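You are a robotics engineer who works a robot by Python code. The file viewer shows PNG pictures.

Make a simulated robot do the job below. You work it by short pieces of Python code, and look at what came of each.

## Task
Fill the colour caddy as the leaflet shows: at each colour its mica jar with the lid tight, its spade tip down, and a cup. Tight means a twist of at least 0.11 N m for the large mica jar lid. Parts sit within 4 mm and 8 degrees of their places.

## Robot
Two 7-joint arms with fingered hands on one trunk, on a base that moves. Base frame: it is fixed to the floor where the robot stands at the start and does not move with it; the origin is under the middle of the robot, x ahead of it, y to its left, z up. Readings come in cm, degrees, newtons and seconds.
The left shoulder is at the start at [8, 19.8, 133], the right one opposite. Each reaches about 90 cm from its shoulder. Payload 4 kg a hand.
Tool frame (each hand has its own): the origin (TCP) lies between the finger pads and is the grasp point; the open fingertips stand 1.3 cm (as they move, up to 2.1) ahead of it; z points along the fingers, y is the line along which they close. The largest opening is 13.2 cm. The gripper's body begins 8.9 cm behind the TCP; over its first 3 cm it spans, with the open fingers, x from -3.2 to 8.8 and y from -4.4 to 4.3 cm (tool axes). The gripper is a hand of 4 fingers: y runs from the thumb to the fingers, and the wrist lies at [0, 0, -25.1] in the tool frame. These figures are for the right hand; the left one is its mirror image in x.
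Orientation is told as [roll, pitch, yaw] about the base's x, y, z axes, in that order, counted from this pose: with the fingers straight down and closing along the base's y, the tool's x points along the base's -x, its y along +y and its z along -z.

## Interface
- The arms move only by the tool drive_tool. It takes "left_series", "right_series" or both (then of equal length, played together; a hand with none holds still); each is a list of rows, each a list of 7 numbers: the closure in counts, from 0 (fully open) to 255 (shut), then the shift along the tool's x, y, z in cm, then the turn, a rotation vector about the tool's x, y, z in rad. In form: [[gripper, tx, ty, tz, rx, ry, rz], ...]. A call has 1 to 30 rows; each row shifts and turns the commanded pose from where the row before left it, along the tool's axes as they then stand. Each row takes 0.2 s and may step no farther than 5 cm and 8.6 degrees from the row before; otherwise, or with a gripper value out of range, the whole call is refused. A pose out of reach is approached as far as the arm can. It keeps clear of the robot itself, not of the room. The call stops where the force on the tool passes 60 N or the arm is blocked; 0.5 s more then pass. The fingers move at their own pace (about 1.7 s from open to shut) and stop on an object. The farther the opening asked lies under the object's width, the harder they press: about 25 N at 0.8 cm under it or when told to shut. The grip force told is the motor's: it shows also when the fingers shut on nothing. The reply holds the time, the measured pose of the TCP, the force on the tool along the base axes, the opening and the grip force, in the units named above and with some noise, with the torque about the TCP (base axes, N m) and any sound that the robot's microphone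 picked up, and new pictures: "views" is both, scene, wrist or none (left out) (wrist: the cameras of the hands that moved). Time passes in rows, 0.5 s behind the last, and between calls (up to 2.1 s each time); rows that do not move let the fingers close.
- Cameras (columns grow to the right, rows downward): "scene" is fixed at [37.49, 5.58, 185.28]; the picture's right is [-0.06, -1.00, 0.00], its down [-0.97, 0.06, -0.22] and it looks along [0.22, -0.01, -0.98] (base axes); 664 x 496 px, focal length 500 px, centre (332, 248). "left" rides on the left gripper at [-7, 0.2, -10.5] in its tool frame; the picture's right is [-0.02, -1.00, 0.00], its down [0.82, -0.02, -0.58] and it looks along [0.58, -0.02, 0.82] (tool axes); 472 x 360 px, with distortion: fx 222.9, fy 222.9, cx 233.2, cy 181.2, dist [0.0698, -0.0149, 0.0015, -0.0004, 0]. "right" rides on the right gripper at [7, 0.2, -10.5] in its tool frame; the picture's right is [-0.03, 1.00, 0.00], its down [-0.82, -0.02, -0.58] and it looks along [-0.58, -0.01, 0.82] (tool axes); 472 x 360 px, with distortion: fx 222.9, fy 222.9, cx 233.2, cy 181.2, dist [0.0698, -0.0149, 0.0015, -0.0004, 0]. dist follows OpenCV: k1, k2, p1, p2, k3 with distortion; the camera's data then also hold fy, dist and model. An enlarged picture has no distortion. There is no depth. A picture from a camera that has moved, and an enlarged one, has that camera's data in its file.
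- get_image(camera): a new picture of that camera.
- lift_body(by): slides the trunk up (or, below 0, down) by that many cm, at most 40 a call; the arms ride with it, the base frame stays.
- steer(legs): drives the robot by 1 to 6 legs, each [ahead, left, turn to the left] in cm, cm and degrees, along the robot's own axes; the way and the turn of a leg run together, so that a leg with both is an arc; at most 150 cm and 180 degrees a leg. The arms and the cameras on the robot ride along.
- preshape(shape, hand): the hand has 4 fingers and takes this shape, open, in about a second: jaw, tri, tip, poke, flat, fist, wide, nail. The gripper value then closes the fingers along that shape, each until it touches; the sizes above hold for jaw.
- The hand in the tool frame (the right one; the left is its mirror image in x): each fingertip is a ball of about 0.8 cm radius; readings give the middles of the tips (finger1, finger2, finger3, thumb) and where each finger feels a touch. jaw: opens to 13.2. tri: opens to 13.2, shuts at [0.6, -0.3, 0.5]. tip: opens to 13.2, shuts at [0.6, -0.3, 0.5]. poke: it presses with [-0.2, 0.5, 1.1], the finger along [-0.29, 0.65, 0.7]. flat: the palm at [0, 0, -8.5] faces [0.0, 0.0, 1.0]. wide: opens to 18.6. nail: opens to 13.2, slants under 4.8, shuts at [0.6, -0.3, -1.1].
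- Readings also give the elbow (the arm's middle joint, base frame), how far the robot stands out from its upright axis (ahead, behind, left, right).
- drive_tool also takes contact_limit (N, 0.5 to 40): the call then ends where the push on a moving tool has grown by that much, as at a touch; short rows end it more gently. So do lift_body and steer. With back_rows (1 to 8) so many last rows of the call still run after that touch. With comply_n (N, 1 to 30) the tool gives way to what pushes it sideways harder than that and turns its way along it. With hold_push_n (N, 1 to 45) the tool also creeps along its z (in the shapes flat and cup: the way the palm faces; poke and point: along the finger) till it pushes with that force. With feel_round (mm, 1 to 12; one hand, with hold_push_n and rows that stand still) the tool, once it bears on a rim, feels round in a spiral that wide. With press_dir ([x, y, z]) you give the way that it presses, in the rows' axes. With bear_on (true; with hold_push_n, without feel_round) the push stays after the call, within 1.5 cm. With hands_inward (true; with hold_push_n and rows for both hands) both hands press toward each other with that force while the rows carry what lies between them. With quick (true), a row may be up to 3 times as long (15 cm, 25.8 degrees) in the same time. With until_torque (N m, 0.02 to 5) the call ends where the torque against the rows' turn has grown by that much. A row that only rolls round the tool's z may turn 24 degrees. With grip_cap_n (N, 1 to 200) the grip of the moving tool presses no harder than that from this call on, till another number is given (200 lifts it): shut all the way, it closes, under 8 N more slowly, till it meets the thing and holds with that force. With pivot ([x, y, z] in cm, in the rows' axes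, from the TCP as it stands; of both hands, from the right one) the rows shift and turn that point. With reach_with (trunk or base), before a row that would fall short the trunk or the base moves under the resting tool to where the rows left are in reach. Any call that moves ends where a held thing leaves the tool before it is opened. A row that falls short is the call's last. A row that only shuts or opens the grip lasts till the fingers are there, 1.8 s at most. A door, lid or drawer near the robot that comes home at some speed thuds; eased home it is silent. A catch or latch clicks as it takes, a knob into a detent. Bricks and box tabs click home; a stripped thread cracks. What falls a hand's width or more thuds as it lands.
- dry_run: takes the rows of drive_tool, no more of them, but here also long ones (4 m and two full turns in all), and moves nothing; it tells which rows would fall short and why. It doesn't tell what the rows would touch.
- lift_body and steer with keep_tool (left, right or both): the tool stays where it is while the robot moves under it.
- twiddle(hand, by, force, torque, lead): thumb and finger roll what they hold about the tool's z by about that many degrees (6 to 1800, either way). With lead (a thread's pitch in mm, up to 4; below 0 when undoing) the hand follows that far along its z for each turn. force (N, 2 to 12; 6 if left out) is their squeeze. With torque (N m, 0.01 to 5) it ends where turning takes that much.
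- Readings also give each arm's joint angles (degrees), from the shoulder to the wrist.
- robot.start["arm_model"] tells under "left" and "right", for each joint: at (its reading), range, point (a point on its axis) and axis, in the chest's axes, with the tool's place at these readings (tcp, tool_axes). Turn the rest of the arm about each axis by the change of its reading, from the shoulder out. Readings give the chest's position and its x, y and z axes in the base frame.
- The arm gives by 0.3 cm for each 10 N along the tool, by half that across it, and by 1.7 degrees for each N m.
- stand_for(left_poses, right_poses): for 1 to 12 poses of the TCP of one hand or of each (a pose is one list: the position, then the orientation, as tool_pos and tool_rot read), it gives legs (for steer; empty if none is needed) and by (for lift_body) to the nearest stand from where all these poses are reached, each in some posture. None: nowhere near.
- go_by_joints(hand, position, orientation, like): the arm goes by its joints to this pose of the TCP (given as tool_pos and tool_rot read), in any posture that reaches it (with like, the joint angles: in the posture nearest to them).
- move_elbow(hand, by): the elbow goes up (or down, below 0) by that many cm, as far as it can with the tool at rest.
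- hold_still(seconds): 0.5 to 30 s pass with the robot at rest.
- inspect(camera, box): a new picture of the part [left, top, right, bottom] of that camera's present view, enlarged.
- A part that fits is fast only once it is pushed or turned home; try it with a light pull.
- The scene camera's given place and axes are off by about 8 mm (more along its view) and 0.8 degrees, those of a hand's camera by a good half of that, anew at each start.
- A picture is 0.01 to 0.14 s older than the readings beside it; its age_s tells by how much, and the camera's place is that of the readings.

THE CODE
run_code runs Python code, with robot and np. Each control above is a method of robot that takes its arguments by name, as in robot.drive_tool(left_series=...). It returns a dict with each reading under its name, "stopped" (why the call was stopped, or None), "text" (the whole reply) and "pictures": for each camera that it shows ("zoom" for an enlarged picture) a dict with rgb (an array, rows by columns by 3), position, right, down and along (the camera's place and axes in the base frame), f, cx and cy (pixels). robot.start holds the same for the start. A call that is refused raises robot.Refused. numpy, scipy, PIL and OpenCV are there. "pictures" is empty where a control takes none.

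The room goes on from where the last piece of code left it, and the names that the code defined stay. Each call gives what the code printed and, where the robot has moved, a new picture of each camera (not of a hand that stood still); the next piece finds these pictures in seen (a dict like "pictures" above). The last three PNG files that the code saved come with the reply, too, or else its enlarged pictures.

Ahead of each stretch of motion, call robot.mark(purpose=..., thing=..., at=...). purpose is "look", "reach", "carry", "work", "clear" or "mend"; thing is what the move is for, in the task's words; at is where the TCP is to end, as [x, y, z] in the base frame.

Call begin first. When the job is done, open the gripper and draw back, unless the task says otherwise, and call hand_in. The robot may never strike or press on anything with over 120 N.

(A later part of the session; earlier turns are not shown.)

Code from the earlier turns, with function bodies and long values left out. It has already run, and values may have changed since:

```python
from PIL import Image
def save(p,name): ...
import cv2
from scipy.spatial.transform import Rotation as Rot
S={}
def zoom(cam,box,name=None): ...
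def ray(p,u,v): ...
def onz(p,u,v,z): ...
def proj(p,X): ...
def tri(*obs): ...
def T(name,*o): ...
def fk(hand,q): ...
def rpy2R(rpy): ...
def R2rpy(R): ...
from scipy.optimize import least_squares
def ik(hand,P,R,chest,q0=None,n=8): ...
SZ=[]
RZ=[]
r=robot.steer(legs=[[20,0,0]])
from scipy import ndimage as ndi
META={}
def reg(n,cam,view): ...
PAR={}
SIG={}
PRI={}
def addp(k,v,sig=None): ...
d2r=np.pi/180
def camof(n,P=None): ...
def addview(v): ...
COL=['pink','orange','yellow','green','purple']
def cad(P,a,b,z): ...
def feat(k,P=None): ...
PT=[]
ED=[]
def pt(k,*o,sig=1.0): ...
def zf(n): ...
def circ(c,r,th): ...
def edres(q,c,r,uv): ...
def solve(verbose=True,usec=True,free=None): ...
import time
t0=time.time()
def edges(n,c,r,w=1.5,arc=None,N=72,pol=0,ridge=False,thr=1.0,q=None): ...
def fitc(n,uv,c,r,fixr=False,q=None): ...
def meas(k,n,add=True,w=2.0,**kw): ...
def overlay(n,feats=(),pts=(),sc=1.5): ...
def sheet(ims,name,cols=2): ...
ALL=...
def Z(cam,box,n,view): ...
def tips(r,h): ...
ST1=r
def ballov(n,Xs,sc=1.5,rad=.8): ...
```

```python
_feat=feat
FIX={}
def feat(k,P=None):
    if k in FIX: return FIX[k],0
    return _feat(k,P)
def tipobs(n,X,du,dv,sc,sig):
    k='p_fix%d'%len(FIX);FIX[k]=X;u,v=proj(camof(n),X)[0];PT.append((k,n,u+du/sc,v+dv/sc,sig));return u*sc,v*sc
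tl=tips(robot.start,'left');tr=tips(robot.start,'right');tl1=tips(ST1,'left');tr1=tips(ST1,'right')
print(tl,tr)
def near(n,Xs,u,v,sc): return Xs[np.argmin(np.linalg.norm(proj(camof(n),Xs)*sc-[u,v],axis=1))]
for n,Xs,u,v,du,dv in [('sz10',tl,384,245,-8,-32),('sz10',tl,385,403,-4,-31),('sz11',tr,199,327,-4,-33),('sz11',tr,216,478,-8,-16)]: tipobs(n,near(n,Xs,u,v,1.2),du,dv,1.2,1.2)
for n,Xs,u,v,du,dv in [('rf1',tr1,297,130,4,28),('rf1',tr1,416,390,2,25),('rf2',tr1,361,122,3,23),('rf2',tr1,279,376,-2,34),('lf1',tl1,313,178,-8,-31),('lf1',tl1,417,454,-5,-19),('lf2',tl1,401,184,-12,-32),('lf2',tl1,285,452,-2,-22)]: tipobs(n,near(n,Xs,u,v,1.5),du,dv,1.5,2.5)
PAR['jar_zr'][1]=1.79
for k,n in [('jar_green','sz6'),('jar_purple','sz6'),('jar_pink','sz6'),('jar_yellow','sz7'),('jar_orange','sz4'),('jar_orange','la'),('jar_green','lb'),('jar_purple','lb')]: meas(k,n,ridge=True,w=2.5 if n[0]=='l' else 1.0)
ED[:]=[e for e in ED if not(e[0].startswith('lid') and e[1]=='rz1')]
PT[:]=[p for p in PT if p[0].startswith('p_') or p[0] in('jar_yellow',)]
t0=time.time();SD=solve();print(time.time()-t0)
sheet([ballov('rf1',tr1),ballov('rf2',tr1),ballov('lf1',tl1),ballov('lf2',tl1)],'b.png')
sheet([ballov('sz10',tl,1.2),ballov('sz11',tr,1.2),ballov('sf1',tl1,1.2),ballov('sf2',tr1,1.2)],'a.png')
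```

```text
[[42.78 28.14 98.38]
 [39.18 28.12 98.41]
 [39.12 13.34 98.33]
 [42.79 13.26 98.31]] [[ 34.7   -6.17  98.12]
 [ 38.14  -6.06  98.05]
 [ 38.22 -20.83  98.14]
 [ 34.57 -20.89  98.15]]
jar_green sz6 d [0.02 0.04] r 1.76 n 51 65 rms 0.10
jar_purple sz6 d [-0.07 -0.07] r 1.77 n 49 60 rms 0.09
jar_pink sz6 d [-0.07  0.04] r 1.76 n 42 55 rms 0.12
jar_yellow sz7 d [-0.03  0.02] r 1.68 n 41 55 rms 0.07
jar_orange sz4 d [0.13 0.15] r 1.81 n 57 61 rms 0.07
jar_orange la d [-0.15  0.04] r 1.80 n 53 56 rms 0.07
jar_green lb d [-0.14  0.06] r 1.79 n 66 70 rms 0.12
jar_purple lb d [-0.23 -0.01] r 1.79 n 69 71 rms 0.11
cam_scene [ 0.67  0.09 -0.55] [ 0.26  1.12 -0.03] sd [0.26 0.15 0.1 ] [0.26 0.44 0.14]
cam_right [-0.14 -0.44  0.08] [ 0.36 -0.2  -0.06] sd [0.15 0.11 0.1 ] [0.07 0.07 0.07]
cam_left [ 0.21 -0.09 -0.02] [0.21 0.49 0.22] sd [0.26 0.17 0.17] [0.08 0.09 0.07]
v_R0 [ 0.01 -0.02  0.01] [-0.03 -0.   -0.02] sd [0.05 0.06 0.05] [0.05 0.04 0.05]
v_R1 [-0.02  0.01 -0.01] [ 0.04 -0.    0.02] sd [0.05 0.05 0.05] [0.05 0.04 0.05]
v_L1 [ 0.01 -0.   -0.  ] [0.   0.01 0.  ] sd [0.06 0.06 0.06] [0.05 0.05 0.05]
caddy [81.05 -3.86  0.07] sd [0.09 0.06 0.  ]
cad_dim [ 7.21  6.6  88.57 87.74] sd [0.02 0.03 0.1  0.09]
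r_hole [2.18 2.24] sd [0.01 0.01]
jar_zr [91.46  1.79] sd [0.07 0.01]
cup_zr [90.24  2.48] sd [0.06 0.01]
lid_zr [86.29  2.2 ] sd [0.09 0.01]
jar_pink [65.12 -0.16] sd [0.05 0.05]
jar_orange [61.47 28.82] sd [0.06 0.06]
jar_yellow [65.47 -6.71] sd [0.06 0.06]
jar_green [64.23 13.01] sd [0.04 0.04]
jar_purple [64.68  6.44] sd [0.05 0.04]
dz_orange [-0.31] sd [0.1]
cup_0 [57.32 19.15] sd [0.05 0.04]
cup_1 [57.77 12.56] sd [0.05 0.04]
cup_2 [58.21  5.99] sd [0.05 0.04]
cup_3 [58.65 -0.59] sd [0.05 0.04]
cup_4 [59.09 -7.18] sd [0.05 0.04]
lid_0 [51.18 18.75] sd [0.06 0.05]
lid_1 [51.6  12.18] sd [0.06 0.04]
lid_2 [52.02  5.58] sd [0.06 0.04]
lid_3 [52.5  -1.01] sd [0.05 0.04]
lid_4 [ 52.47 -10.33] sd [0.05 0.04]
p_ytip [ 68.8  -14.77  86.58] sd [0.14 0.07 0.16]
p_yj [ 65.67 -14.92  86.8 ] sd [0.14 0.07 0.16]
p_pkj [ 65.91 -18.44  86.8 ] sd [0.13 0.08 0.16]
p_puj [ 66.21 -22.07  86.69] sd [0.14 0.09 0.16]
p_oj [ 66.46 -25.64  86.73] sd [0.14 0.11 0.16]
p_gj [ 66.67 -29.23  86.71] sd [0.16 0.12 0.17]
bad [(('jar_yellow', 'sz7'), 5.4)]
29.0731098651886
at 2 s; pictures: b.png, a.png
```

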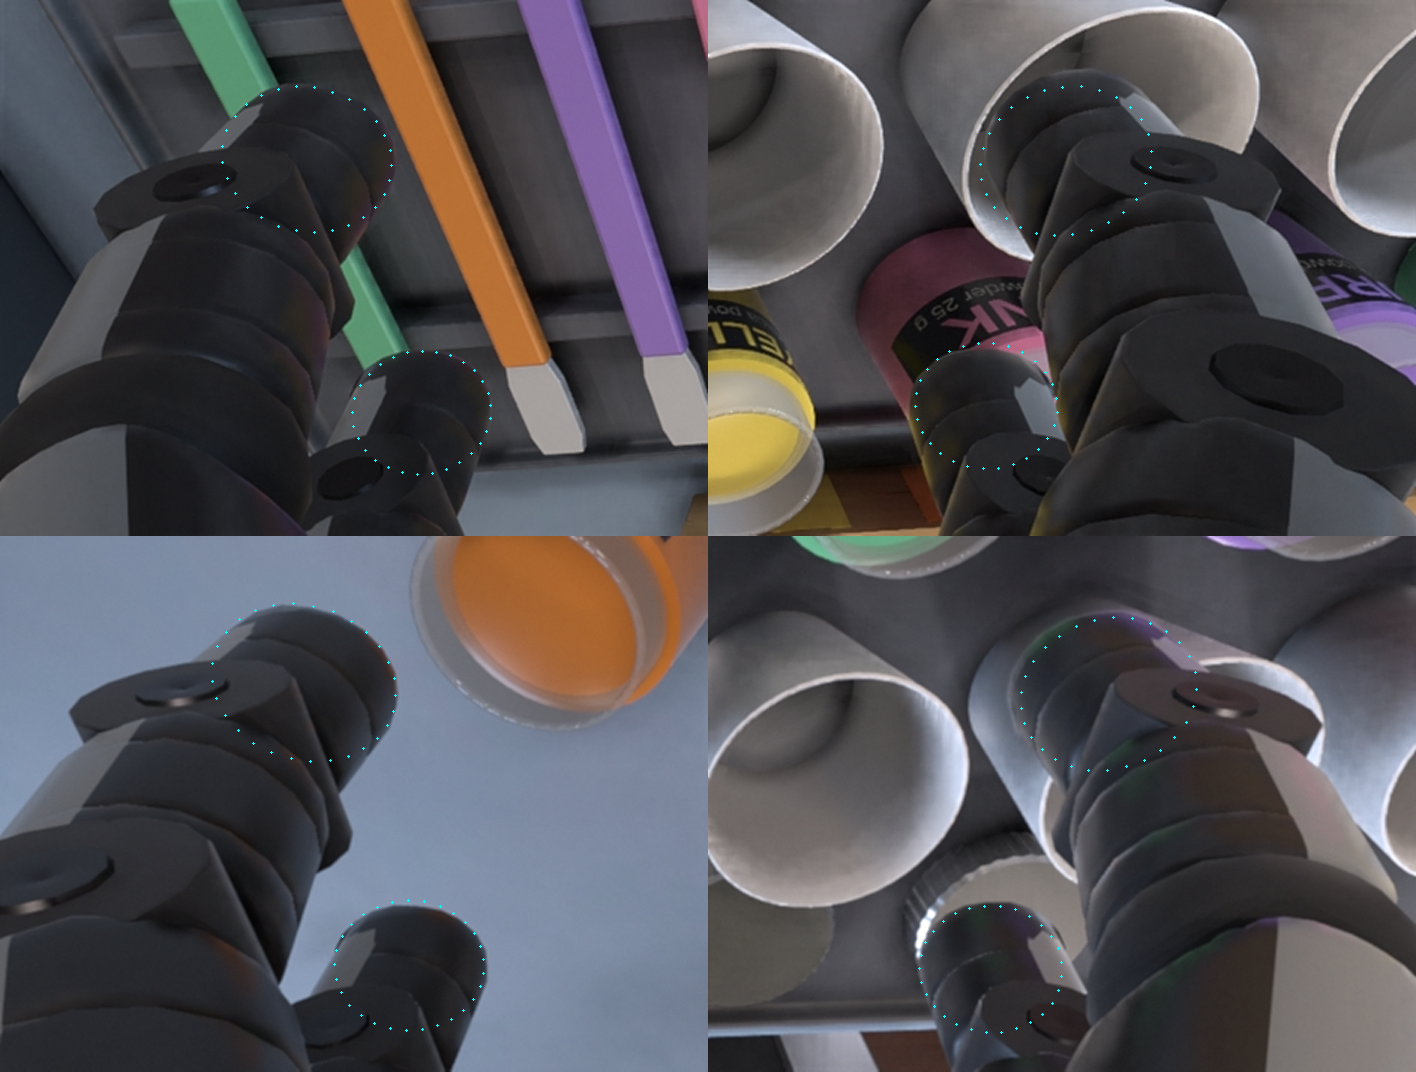

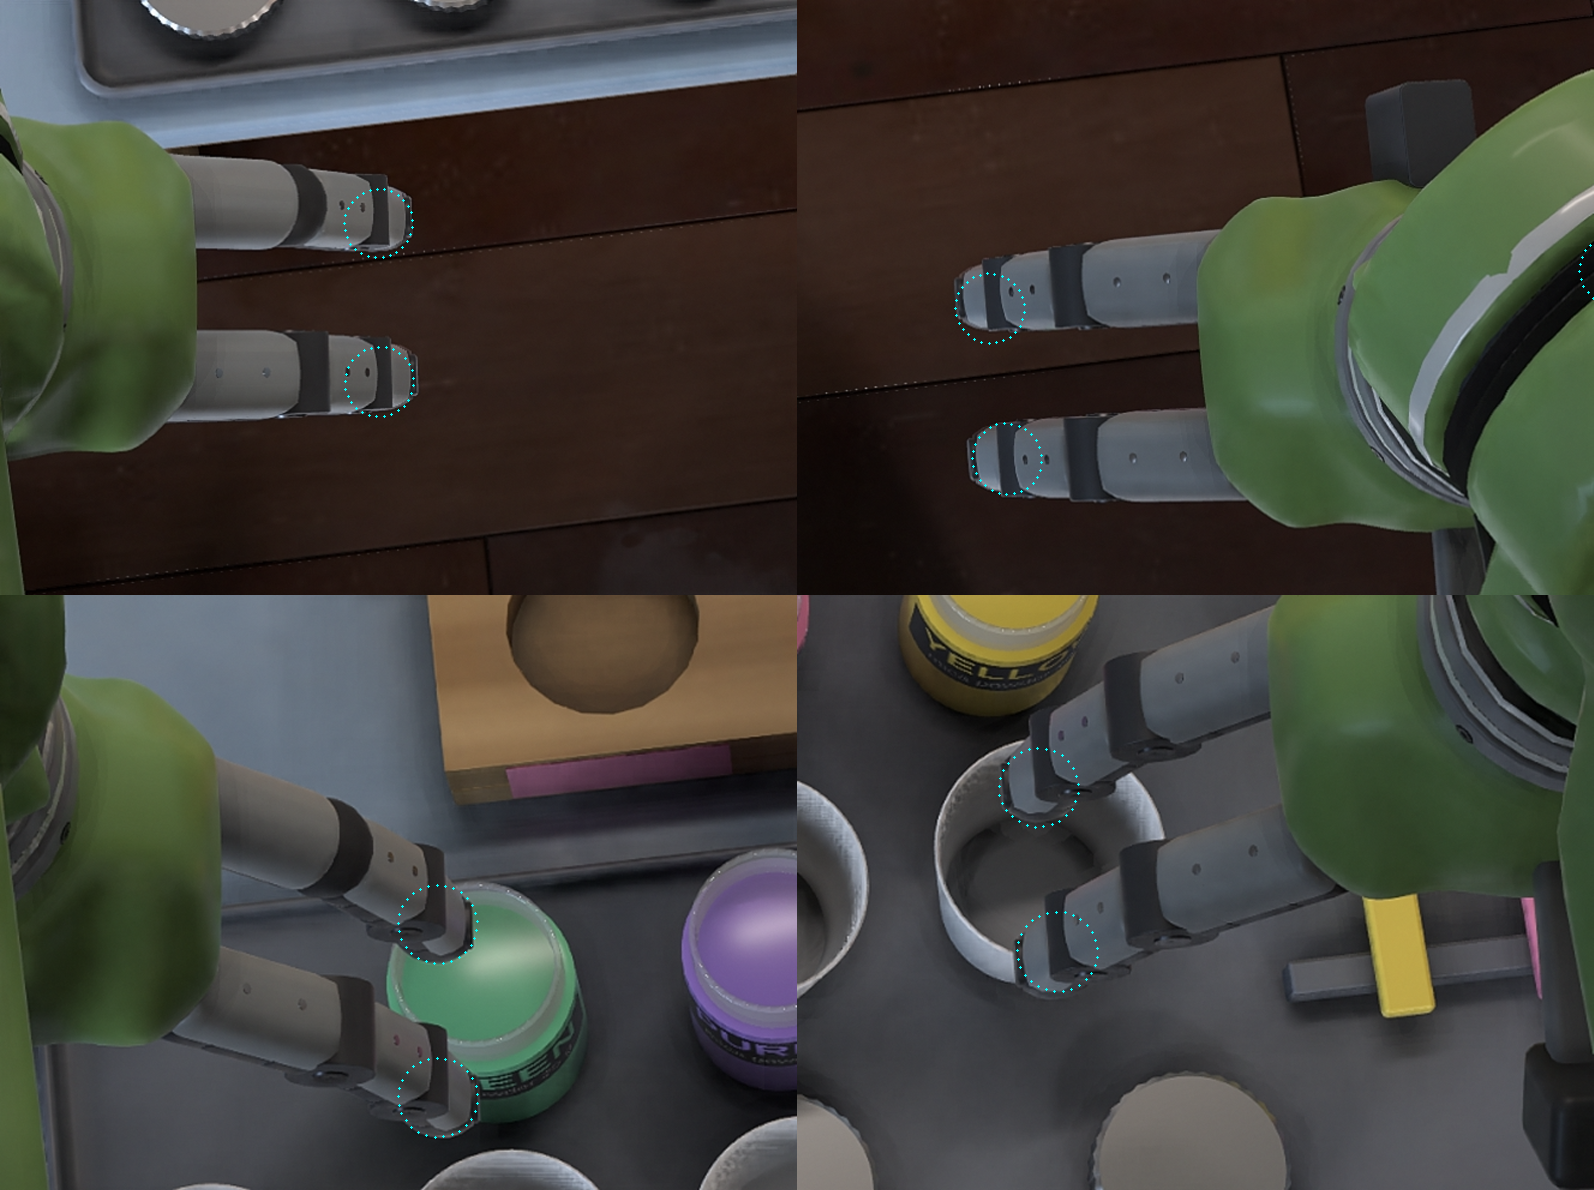

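```python
ED[:]=[e for e in ED if (e[0],e[1])!=('jar_yellow','sz7')]
def TT(name,*o):
    X,e=tri(*[(camof(n),u,v) for n,u,v in o]);print(name,X,e,'caddy coords',tocad(X));return X
def tocad(X):
    x,y,t=PAR['caddy'];d=X[:2]-[x,y];return np.array([d[0]*np.cos(t)+d[1]*np.sin(t),-d[0]*np.sin(t)+d[1]*np.cos(t),X[2]])
print(PAR['caddy'][2]/d2r)
TT('purple label top front right',('s_c2',506,161),('ra',84,269))
TT('purple label top front left',('s_c2',359,175),('ra',165,265))
TT('green label top front right',('s_c2',298,182),('ra',197,262))
TT('green label top front left',('s_c2',149,197),('ra',281,259))
TT('slot purple',('s_c2',427,133),('ra',127,277))
TT('slot green',('s_c2',218,156),('ra',240,272))
TT('slot yellow',('s_c1',612,179),('ra',356,267))
TT('wall back right',('s_c2',535,88),('ra',68,287))
TT('front bottom corner',('s_c',612,331),('ra',32,50))
# jar body: circles on the known axis
def axisfit(n,xy,uv,z0,r0,fixr=False):
    q=camof(n);uv=np.array(uv,float)
    s=least_squares(lambda x:edres(q,np.r_[xy,x[0]],r0 if fixr else x[1],uv),[z0,r0]);print(n,s.x,s.fun);return s.x
axisfit('la',PAR['jar_orange'],[(250,74),(290,84),(325,112),(343,155),(341,180)],85,2.1)
axisfit('la',PAR['jar_orange'],[(160,114),(200,107),(250,125),(290,172),(302,215),(290,260)],90,2.1)
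axisfit('lb',PAR['jar_green'],[(27,140),(40,100),(70,74),(100,66)],85.3,2.1)
axisfit('lb',PAR['jar_purple'],[(212,140),(222,100),(250,68),(280,57)],85.3,2.1)
axisfit('lb',PAR['jar_purple'],[(268,170),(280,130),(310,92),(350,70),(390,66),(290,214)],90.3,2.1)
axisfit('sz2',feat('hb_pink')[0][:2],[(140,50),(180,38),(215,45)],86.2,2.18,True)
axisfit('sz2',feat('hf_pink')[0][:2],[(165,227),(200,215),(240,224)],86.2,2.24,True)
axisfit('rz1',PAR['cup_4'],[(165,197),(185,177),(210,172),(235,179),(250,195)],85.3,1.8)
axisfit('rz1',PAR['lid_4'],[(90,76),(110,59),(140,53),(175,60),(192,76)],85.3,2.2)
c=PAR['jar_orange'];g=PAR['jar_green'];pu=PAR['jar_purple']
sheet([overlay('la',[(np.r_[c,84.9],2.05),(np.r_[c,89.8],2.05),'jar_orange']),overlay('lb',[(np.r_[g,85.2],2.05),(np.r_[g,90.1],2.05),(np.r_[pu,85.2],2.05),(np.r_[pu,90.1],2.05),'jar_green','jar_purple']),overlay('rz1',[(np.r_[PAR['lid_4'],85.2],2.2),'lid_4',(np.r_[PAR['cup_4'],85.2],1.85),'cup_4']),overlay('ra',[(np.r_[feat('hb_green')[0][:2],86.2],2.18),(np.r_[feat('hf_green')[0][:2],86.2],2.24),'jar_yellow'])],'a.png')
```

```text
3.801745991263205
purple label top front right [ 85.21 -20.47  91.55] [0.0, 0.0] caddy coords [  3.05 -16.85  91.55]
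purple label top front left [ 84.98 -15.43  91.47] [0.02, 0.02] caddy coords [  3.15 -11.81  91.47]
green label top front right [ 84.9  -13.41  91.33] [0.02, 0.02] caddy coords [ 3.21 -9.78 91.33]
green label top front left [84.57 -8.27 91.37] [0.01, 0.01] caddy coords [ 3.22 -4.64 91.37]
slot purple [ 86.43 -17.9   91.47] [0.01, 0.01] caddy coords [  4.43 -14.37  91.47]
slot green [ 85.94 -10.74  91.46] [0.01, 0.01] caddy coords [ 4.42 -7.19 91.46]
slot yellow [85.45 -3.57 91.44] [0.02, 0.02] caddy coords [ 4.41 -0.   91.44]
wall back right [ 88.02 -21.88  91.31] [0.06, 0.06] caddy coords [  5.76 -18.44  91.31]
front bottom corner [ 71.83 -22.43  85.94] [0.06, 0.06] caddy coords [-10.44 -17.92  85.94]
la [85.07  2.07] [-2.25 -0.29 -0.47  0.79  2.55]
la [89.55  2.13] [-2.56 -3.14 -2.22  1.99  3.6   3.28]
lb [85.83  2.15] [ 0.47 -0.59  0.33 -0.2 ]
lb [86.08  2.25] [ 3.97 -1.53 -3.32  0.62]
lb [89.87  2.15] [ 1.36  0.1  -1.49 -0.38 -0.91  1.4 ]
sz2 [86.71  2.18] [-1.79  1.42  0.2 ]
sz2 [86.29  2.24] [ 0.66  0.36 -1.28]
rz1 [85.41  1.93] [ 0.9  -0.66 -0.62  0.98 -0.75]
rz1 [85.31  2.24] [-0.83 -0.9   0.8   0.51  0.44]
at 2 s; pictures: a.png
```

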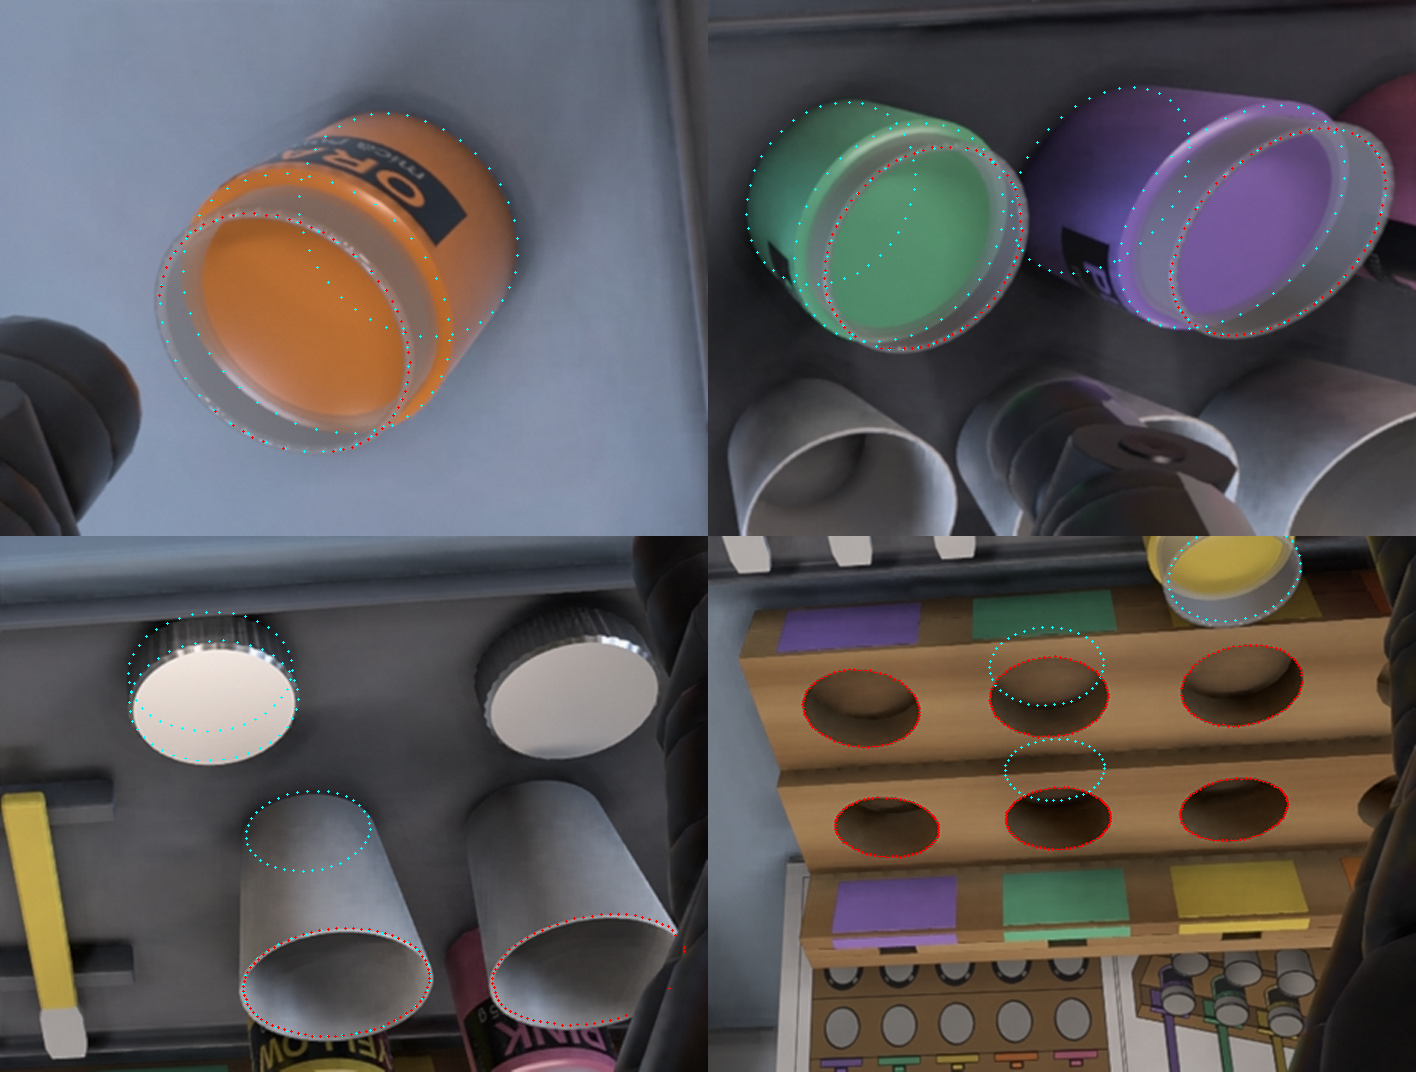

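```python
from scipy.spatial.transform import Slerp
LAST=dict(ST1);GR={'left':0,'right':0}
def pose(h): return np.array(LAST[h+'_tool_pos'],float),rpy2R(LAST[h+'_tool_rot'])
def cnt(gap): return float(np.clip(255*(1-gap/13.2),0,255))
def poly(W,rad):
    W=[np.array(w,float) for w in W];out=[W[0]]
    for i in range(1,len(W)-1):
        a,b,c=W[i-1],W[i],W[i+1];la,lc=np.linalg.norm(a-b),np.linalg.norm(c-b)
        rr=rad[i-1] if np.ndim(rad) else rad
        p0=b+(a-b)/la*min(rr,la*(1 if i==1 else .5));p1=b+(c-b)/lc*min(rr,lc*(1 if i==len(W)-2 else .5))
        for t in np.linspace(0,1,15): out.append((1-t)**2*p0+2*t*(1-t)*b+t*t*p1)
    out.append(W[-1]);out=np.array(out);s=np.r_[0,np.cumsum(np.linalg.norm(np.diff(out,axis=0),axis=1))]
    return out,s
def ease(n,k=.3):
    t=(np.arange(n)+.5)/n;v=np.minimum(1,np.minimum(t,1-t)/k);v=np.sin(v*np.pi/2);return np.cumsum(v)/v.sum()
def plan(h,W,R1=None,v=3.5,n=None,rad=3.,span=(0,1),rv=None,nmin=3,start=None):
    p0,Ra=start or pose(h);pts,s=poly([p0]+list(W),rad)
    if rv is None: rv=Rot.from_matrix((Ra if R1 is None else R1)@Ra.T).as_rotvec()
    if n is None: n=max(nmin,int(np.ceil(s[-1]/v/.78)),int(np.ceil(np.degrees(np.linalg.norm(rv))/8.3/.78/(span[1]-span[0]))))
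    out=[]
    for e in ease(n):
        f=np.clip((e-span[0])/(span[1]-span[0]),0,1)
        out.append((np.array([np.interp(e*s[-1],s,pts[:,k]) for k in range(3)]),Rot.from_rotvec(rv*f).as_matrix()@Ra))
    return out
def rows(h,poses,g=None,start=None):
    p,R=start or pose(h);g=GR[h] if g is None else g;g=list(g) if np.ndim(g) else [g]*len(poses);out=[]
    for (p1,R1),gi in zip(poses,g):
        out.append([float(gi)]+[float(x) for x in R.T@(p1-p)]+[float(x) for x in Rot.from_matrix(R.T@R1).as_rotvec()]);p,R=p1,R1
    return out
def show(r,hs):
    for h in hs:
        print(h,'t',r['t'],'pos',r[h+'_tool_pos'],'rot',r[h+'_tool_rot'],'F',r[h+'_contact_force'],'T',r[h+'_ft_torque'],'gap',r[h+'_finger_gap'],'grip',r[h+'_finger_force'],'q',r[h+'_joint angles'])
    if r['stopped']: print('STOPPED:',r['stopped'])
    known=('t:','left_','right_','trunk travel','robot x','stands out','chest')
    for l in r['text'].split('\n'):
        if not l.startswith(known) or 'touch' in l or 'mean' in l: print('  |',l)
def drive(right=None,left=None,**kw):
    global LAST
    a={}
    if right is not None: a['right_series']=right;GR['right']=right[-1][0]
    if left is not None: a['left_series']=left;GR['left']=left[-1][0]
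    r=robot.drive_tool(**a,**kw);LAST=r;show(r,[h for h,x in(('right',right),('left',left)) if x is not None]);return r
def still(h,n=1,g=None): return [[GR[h] if g is None else g,0,0,0,0,0,0] for _ in range(n)]
YAW=PAR['caddy'][2]/d2r;RD=rpy2R([0,0,YAW])
tR=np.r_[PAR['jar_yellow'],94.5];tL=np.r_[PAR['jar_orange'],94.5]
a=rows('right',plan('right',[tR+[0,0,2.5],tR],RD,n=7),cnt(4.8));b=rows('left',plan('left',[tL+[0,0,2.5],tL],RD,n=7),cnt(4.8))
print(robot.dry_run(right_series=a,left_series=b)['text'])
robot.mark(purpose='reach',thing='yellow mica jar (right hand) and orange mica jar (left hand)',at=list(map(float,tR)))
r=drive(a,b);print(tR,tL,r['right_fingertips'],r['left_fingertips'],r['chest position'])
```

```text
every row is in reach
left fingertips at the last pose, as now bent (base frame): [[62.5, 36.3, 94.2], [58.9, 36.0, 94.1], [59.9, 21.3, 94.1], [63.5, 21.5, 94.1]]
right fingertips at the last pose, as now bent (base frame): [[62.8, 0.5, 94.2], [66.4, 0.7, 94.2], [67.4, -14.1, 94.2], [63.8, -14.3, 94.2]]
right t 5.0 pos [65.12, -6.67, 94.85] rot [0.3, -0.2, 3.8] F [0.1, 0.9, -0.3] T [-0.01, 0.02, 0.04] gap 4.8 grip 0.0 q [-19.4, -22.1, 78.0, 58.3, 117.8, 150.7, 43.3]
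left t 5.0 pos [61.32, 28.81, 94.54] rot [0.0, 0.1, 3.7] F [-0.2, 0.5, 0.1] T [0.0, -0.03, -0.03] gap 4.78 grip 0.0 q [15.4, -36.1, 83.6, 66.9, 63.4, -152.1, 141.9]
  | left joints allow a turn about the tool's z of: [320.0, -30.0]
  | right joints allow a turn about the tool's z of: [140.0, -220.0]
[65.47 -6.71 94.5 ] [61.47 28.82 94.5 ] [[1.77, 3.13, 0.48], [-1.77, 3.19, 0.5], [-1.81, -3.19, 0.51], [1.77, -3.2, 0.45]] [[-1.78, 3.27, 0.53], [1.85, 3.18, 0.49], [1.77, -3.2, 0.52], [-1.78, -3.23, 0.49]] [20.14, -0.03, 132.97]
at 5 s; pictures: scene, right, left
```

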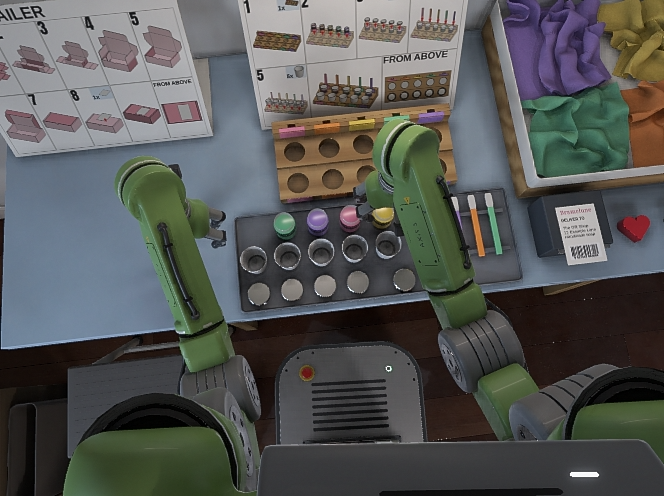

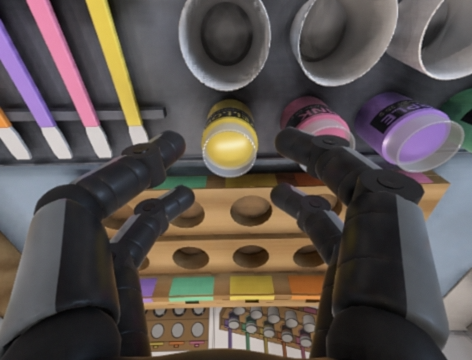

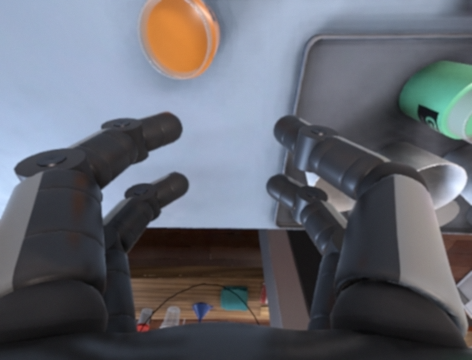

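```python
print(r['text'])
addview('R2');addview('L2')
S['l_2']=seen['left'];reg('l_2','left','L2');S['r_2']=seen['right'];reg('r_2','right','R2')
Z('left',[110,0,250,105],'l2a','L2');Z('scene',[140,160,280,265],'s2a','S');Z('right',[160,90,300,195],'r2a','R2')
print(onz(camof('l_2'),176,40,91.15))
sheet([overlay('l2a',ALL),overlay('s2a',ALL,sc=1.1),overlay('r2a',ALL),overlay('l_2',ALL)],'a.png')
```

```text
t: 5.0
left_tool_pos: [61.32, 28.81, 94.54]
left_tool_rot: [0.0, 0.1, 3.7]
left_contact_force: [-0.2, 0.5, 0.1]
left_ft_torque: [0.0, -0.03, -0.03]
left_finger_gap: 4.78
left_finger_force: 0.0
left_shape: jaw
left_fingertips: [[-1.78, 3.27, 0.53], [1.85, 3.18, 0.49], [1.77, -3.2, 0.52], [-1.78, -3.23, 0.49]]
left_joint angles: [15.4, -36.1, 83.6, 66.9, 63.4, -152.1, 141.9]
left_elbow: [32.95, 20.85, 110.74]
right_tool_pos: [65.12, -6.67, 94.85]
right_tool_rot: [0.3, -0.2, 3.8]
right_contact_force: [0.1, 0.9, -0.3]
right_ft_torque: [-0.01, 0.02, 0.04]
right_finger_gap: 4.8
right_finger_force: 0.0
right_shape: jaw
right_fingertips: [[1.77, 3.13, 0.48], [-1.77, 3.19, 0.5], [-1.81, -3.19, 0.51], [1.77, -3.2, 0.45]]
right_joint angles: [-19.4, -22.1, 78.0, 58.3, 117.8, 150.7, 43.3]
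right_elbow: [37.51, -16.43, 110.98]
left joints allow a turn about the tool's z of: [320.0, -30.0]
right joints allow a turn about the tool's z of: [140.0, -220.0]
trunk travel left (down, up): [-73.9, 10.1]
robot x, y, heading: [19.88, 0.3, -0.1]
stands out: [51.0, 27.5, 35.7, 28.8]
chest position: [20.14, -0.03, 132.97]
chest axes: [[1.0, -0.0013, -0.0016], [0.0013, 1.0, -0.0004], [0.0016, 0.0004, 1.0]]
[66.52 32.14 91.15]
at 5 s; pictures: a.png
```

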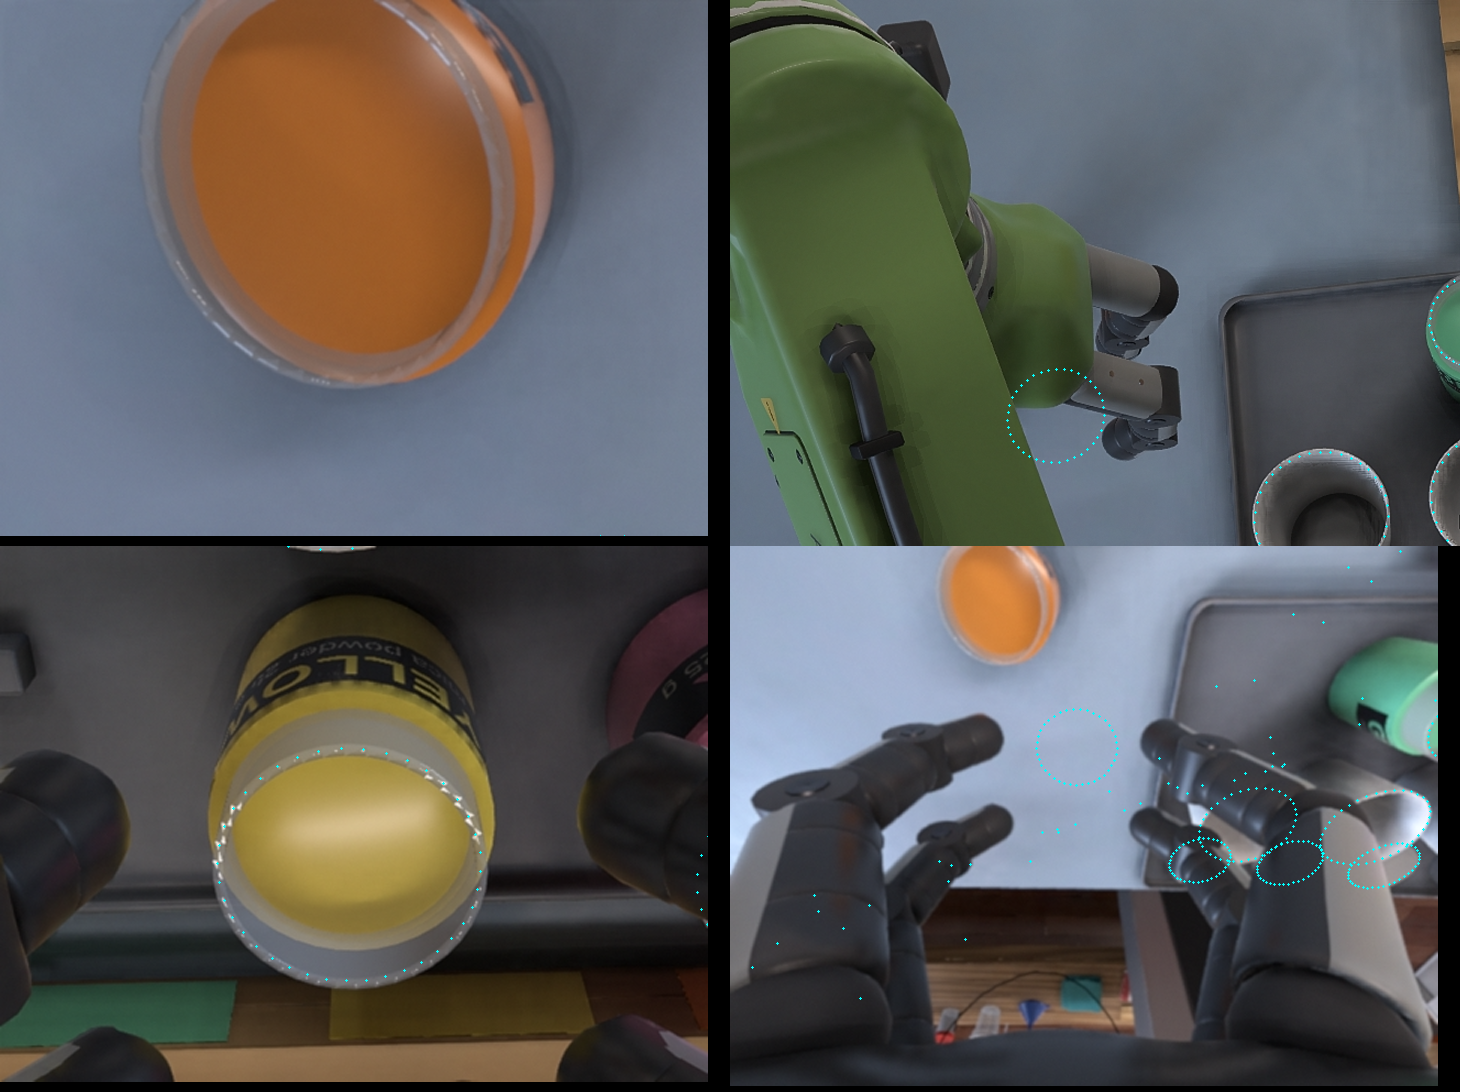

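```python
def totool(X,h):
    p,R=pose(h);return (X-p)@R
def onxtool(n,u,v,x,h):
    o,d=ray(camof(n),u,v);p,R=pose(h);o=(o-p)@R;d=d@R;return o+d*(x-o[0])/d[0]
for u,v in [(120,126),(44,163),(316,131),(393,166)]: print(onxtool('l_2',u,v,-2.8,'left'))
for u,v in [(13,168),(100,128)]: print('outer',onxtool('l_2',u,v,-2.7,'left'))
# old orange measurements no longer apply
ED[:]=[(('c_orange_old' if k=='jar_orange' else k),n,uv) for k,n,uv in ED]
addp('c_orange_old',np.r_[feat('jar_orange')[0],1.79],[3,3,.05,.02])
addp('jar_orange',[66.52,32.14],3);addp('dz_orange',[-.31],.05)
meas('jar_orange','l2a',ridge=True,w=3)
meas('jar_yellow','r2a',ridge=True,w=1.5)
Z('right',[170,0,280,95],'r2b','R2');Z('right',[280,0,410,95],'r2c','R2');Z('right',[160,180,300,285],'r2d','R2');Z('right',[340,80,472,185],'r2e','R2')
meas('hf_yellow','r2d',pol=1);meas('hb_yellow','r2d',pol=1);meas('hb_green','r2d',pol=1)
meas('cup_4','r2b',ridge=True);meas('cup_3','r2c',ridge=True);meas('jar_purple','r2e',ridge=True,add=False)
sheet([overlay(n,ALL) for n in ['l2a','r2b','r2d','r2e']],'a.png')
```

```text
[-2.8   4.43 -1.98]
[-2.8   5.32 -4.93]
[-2.8  -3.45 -1.97]
[-2.8  -4.95 -4.66]
outer [-2.7   6.08 -5.07]
outer [-2.7   5.21 -2.01]
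jar_orange l2a d [-0.05  0.1 ] r 1.80 n 49 54 rms 0.13
jar_yellow r2a d [0.01 0.03] r 1.80 n 59 72 rms 0.11
hf_yellow r2d d [-0.12  0.06] r 2.24 n 72 72 rms 0.08
hb_yellow r2d d [-0.15  0.04] r 2.18 n 72 72 rms 0.07
hb_green r2d d [-0.16  0.07] r 2.18 n 72 72 rms 0.06
cup_4 r2b d [-0.06  0.09] r 2.50 n 48 52 rms 0.09
cup_3 r2c d [-0.05  0.09] r 2.50 n 50 50 rms 0.09
jar_purple r2e d [-0.06  0.02] r 1.80 n 68 71 rms 0.13
at 5 s; pictures: a.png
```

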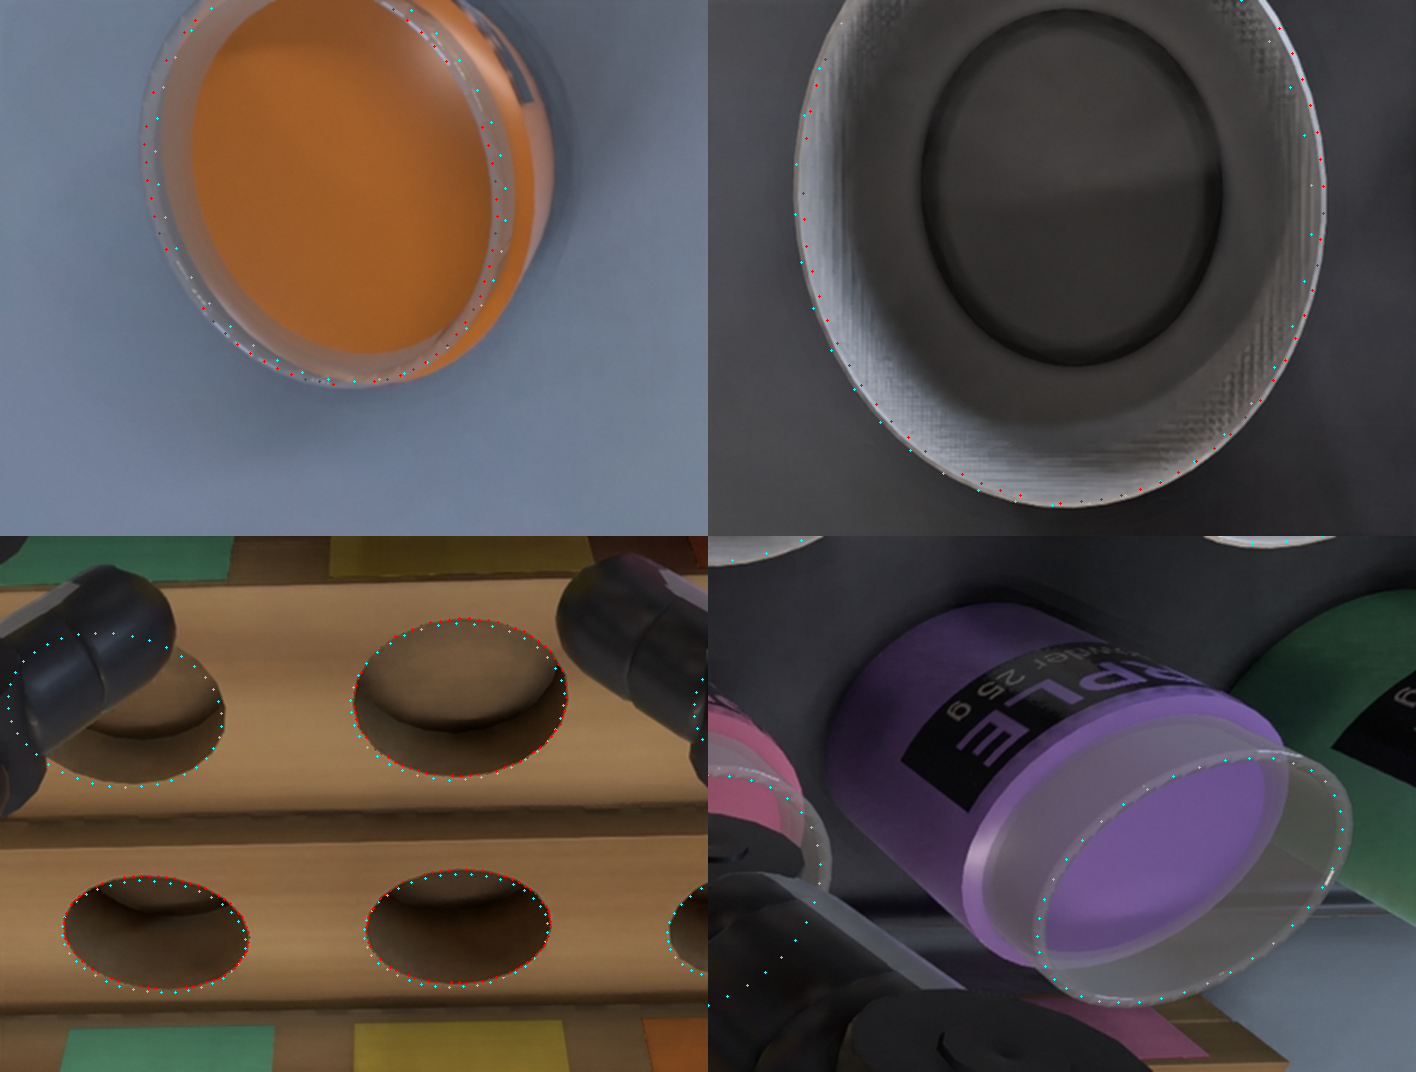

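```python
Z('right',[10,115,200,260],'r2f','R2');Z('right',[265,110,455,255],'r2g','R2')
p,R=pose('right')
def gridov(n,x,ys,zs,h='right',sc=1.6):
    p,R=pose(h);im=overlay(n,sc=sc);q=camof(n)
    for y in ys:
        for z in zs:
            u,v=proj(q,p+R@[x,y,z])[0]*sc;cv2.circle(im,(int(u),int(v)),2,(0,255,255),-1);cv2.putText(im,'%g,%g'%(y,z),(int(u)+2,int(v)-2),0,.35,(255,255,0),1)
    return im
sheet([gridov('r2f',2.65,[-3,-4,-5,-6],[0,-1,-2,-3,-4,-5]),gridov('r2g',2.65,[3,4,5,6],[0,-1,-2,-3,-4,-5])],'a.png')
t0=time.time();SD=solve(verbose=False);print(time.time()-t0)
def summ():
    for k in ['cam_scene','cam_right','cam_left']: print(k,PAR[k][:3]/d2r,PAR[k][3:])
    print('caddy',PAR['caddy'][:2],PAR['caddy'][2]/d2r,PAR['cad_dim'],PAR['r_hole'],PAR['jar_zr'],PAR['cup_zr'],PAR['lid_zr'])
    print({k:np.round(PAR[k],2).tolist() for k in PAR if k[:4] in('jar_','cup_','lid_')})
summ()
```

```text
22.872297525405884
cam_scene [ 0.4   0.08 -0.57] [ 0.27  0.68 -0.01]
cam_right [-0.14 -0.35  0.02] [ 0.3  -0.19 -0.05]
cam_left [ 0.13 -0.12  0.04] [0.22 0.49 0.19]
caddy [80.97 -3.83] 3.826156139381611 [ 7.19  6.58 88.59 87.76] [2.18 2.23] [91.49  1.8 ] [90.25  2.49] [86.3  2.2]
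{'jar_zr': [91.49, 1.8], 'cup_zr': [90.25, 2.49], 'lid_zr': [86.3, 2.2], 'jar_pink': [65.09, -0.15], 'jar_orange': [66.48, 32.22], 'jar_yellow': [65.51, -6.74], 'jar_green': [64.22, 13.0], 'jar_purple': [64.65, 6.44], 'cup_0': [57.29, 19.15], 'cup_1': [57.74, 12.55], 'cup_2': [58.19, 5.99], 'cup_3': [58.63, -0.58], 'cup_4': [59.07, -7.17], 'lid_0': [51.15, 18.75], 'lid_1': [51.57, 12.18], 'lid_2': [51.99, 5.58], 'lid_3': [52.47, -1.01], 'lid_4': [52.45, -10.33]}
at 5 s; pictures: a.png
```

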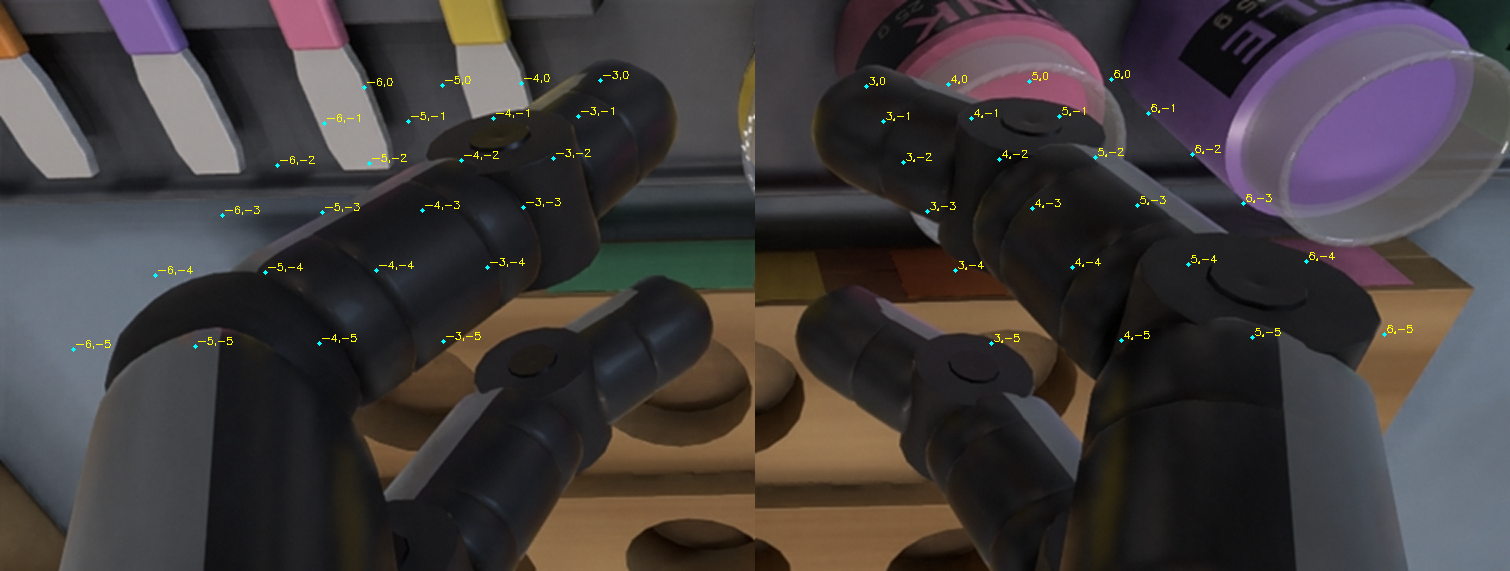

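```python
t=np.r_[PAR['jar_yellow'],89.8]
robot.mark(purpose='reach',thing='yellow mica jar',at=list(map(float,t)))
r=drive(rows('right',plan('right',[t+[0,0,3.2],t],RD,n=6,rad=1,span=(0,.4)),cnt(3.7)),contact_limit=4)
print(t,r['right_fingertips'])
if not r['stopped'] and np.linalg.norm(pose('right')[0]-t)<.25:
    r=drive(still('right',1,255),grip_cap_n=10);print(r['right_fingertips'])
```

```text
right t 7.5 pos [65.53, -6.78, 89.72] rot [-0.1, 0.1, 3.7] F [0.8, 0.5, 0.0] T [0.02, -0.01, -0.01] gap 3.66 grip 0.0 q [-19.3, -18.3, 65.2, 62.9, 124.8, 141.4, 50.5]
  | right joints allow a turn about the tool's z of: [140.0, -230.0]
[65.51 -6.74 89.8 ] [[1.82, 2.64, 0.58], [-1.78, 2.66, 0.55], [-1.84, -2.53, 0.52], [1.76, -2.73, 0.51]]
right t 8.6 pos [65.41, -6.85, 89.64] rot [-0.2, 0.0, 3.7] F [-0.2, -0.7, 0.5] T [-0.01, 0.01, 0.03] gap 2.38 grip 6.9 q [-19.2, -18.5, 65.2, 63.0, 124.8, 141.3, 50.5]
  | left_mean force: [-0.11, -0.02, 0.33]
  | right_mean force: [0.11, -0.4, 0.1]
  | right_touch: [[1.49, 1.4, 0.46], [-1.51, 1.57, 0.53], [-1.46, -1.44, 0.53], [1.57, -1.46, 0.52]]
  | right joints allow a turn about the tool's z of: [140.0, -230.0]
[[1.87, 1.92, 0.48], [-1.84, 1.9, 0.5], [-1.84, -1.96, 0.54], [1.94, -1.89, 0.57]]
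at 9 s; pictures: scene, right
```

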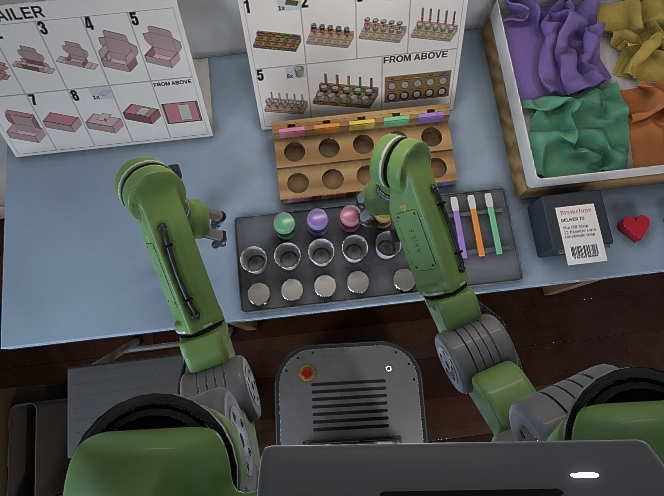

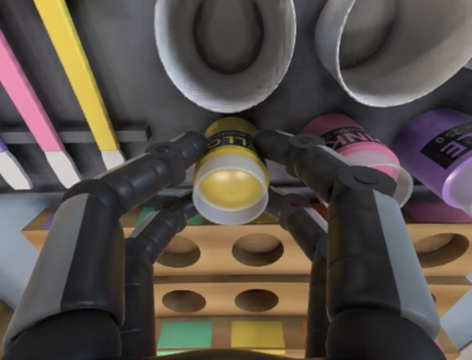

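```python
def camtool(pic,r,h):
    p=np.array(r[h+'_tool_pos']);R=rpy2R(r[h+'_tool_rot']);Rc=np.array([pic['right'],pic['down'],pic['along']]).T
    return (pic['position']-p)@R,R.T@Rc
MT={'right':[],'left':[]}
MT['right']+=[camtool(S['r0'],robot.start,'right'),camtool(S['r_1'],ST1,'right'),camtool(seen['right'],LAST,'right')]
for m in MT['right']: print(m[0],Rot.from_matrix(m[1]).as_rotvec()/d2r)
hb=feat('hb_yellow')[0];t=np.r_[hb[:2],93.8];p=pose('right')[0]
robot.mark(purpose='carry',thing='yellow mica jar',at=list(map(float,np.r_[hb[:2],90.7])))
r=drive(rows('right',plan('right',[p+[0,0,6],np.r_[t[:2],95.7],t],RD,v=2.8,rad=[3,2])),views='wrist');print(t,r['right_fingertips'])
MT['right'].append(camtool(r['pictures']['right'],r,'right'));m=MT['right'][-1];print(m[0],Rot.from_matrix(m[1]).as_rotvec()/d2r)
addview('R3');Z('right',[170,85,295,235],'r3a','R3');Z('right',[110,0,360,130],'r3b','R3')
p,R=pose('right')
sheet([overlay('r3a',ALL+[(p+R@[0,0,4.43],2.05),(p+R@[0,0,-1.8],1.8)],sc=2),overlay('r3b',ALL)],'a.png')
```

```text
[  6.88   0.03 -10.44] [-27.54 -28.03  88.26]
[  7.08  -0.05 -10.58] [-27.39 -28.04  88.23]
[  6.85   0.23 -10.33] [-27.31 -28.09  88.37]
right t 11.3 pos [80.9, -3.55, 93.83] rot [0.0, 0.2, 3.7] F [-0.9, 0.1, -0.8] T [0.01, -0.01, 0.01] gap 2.34 grip 6.8 q [-17.1, 27.6, 39.2, 38.5, 130.9, 133.1, 54.3]
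  | right_touch: [[1.57, 1.47, 0.5], [-1.51, 1.43, 0.52], [-1.4, -1.48, 0.5], [1.58, -1.51, 0.56]]
  | right joints allow a turn about the tool's z of: [120.0, -230.0]
[80.97 -3.83 93.8 ] [[1.87, 1.92, 0.48], [-1.78, 1.82, 0.51], [-1.85, -1.85, 0.5], [1.94, -1.89, 0.57]]
[  6.91   0.18 -10.38] [-27.42 -28.21  88.28]
at 11 s; pictures: scene, right, a.png
```

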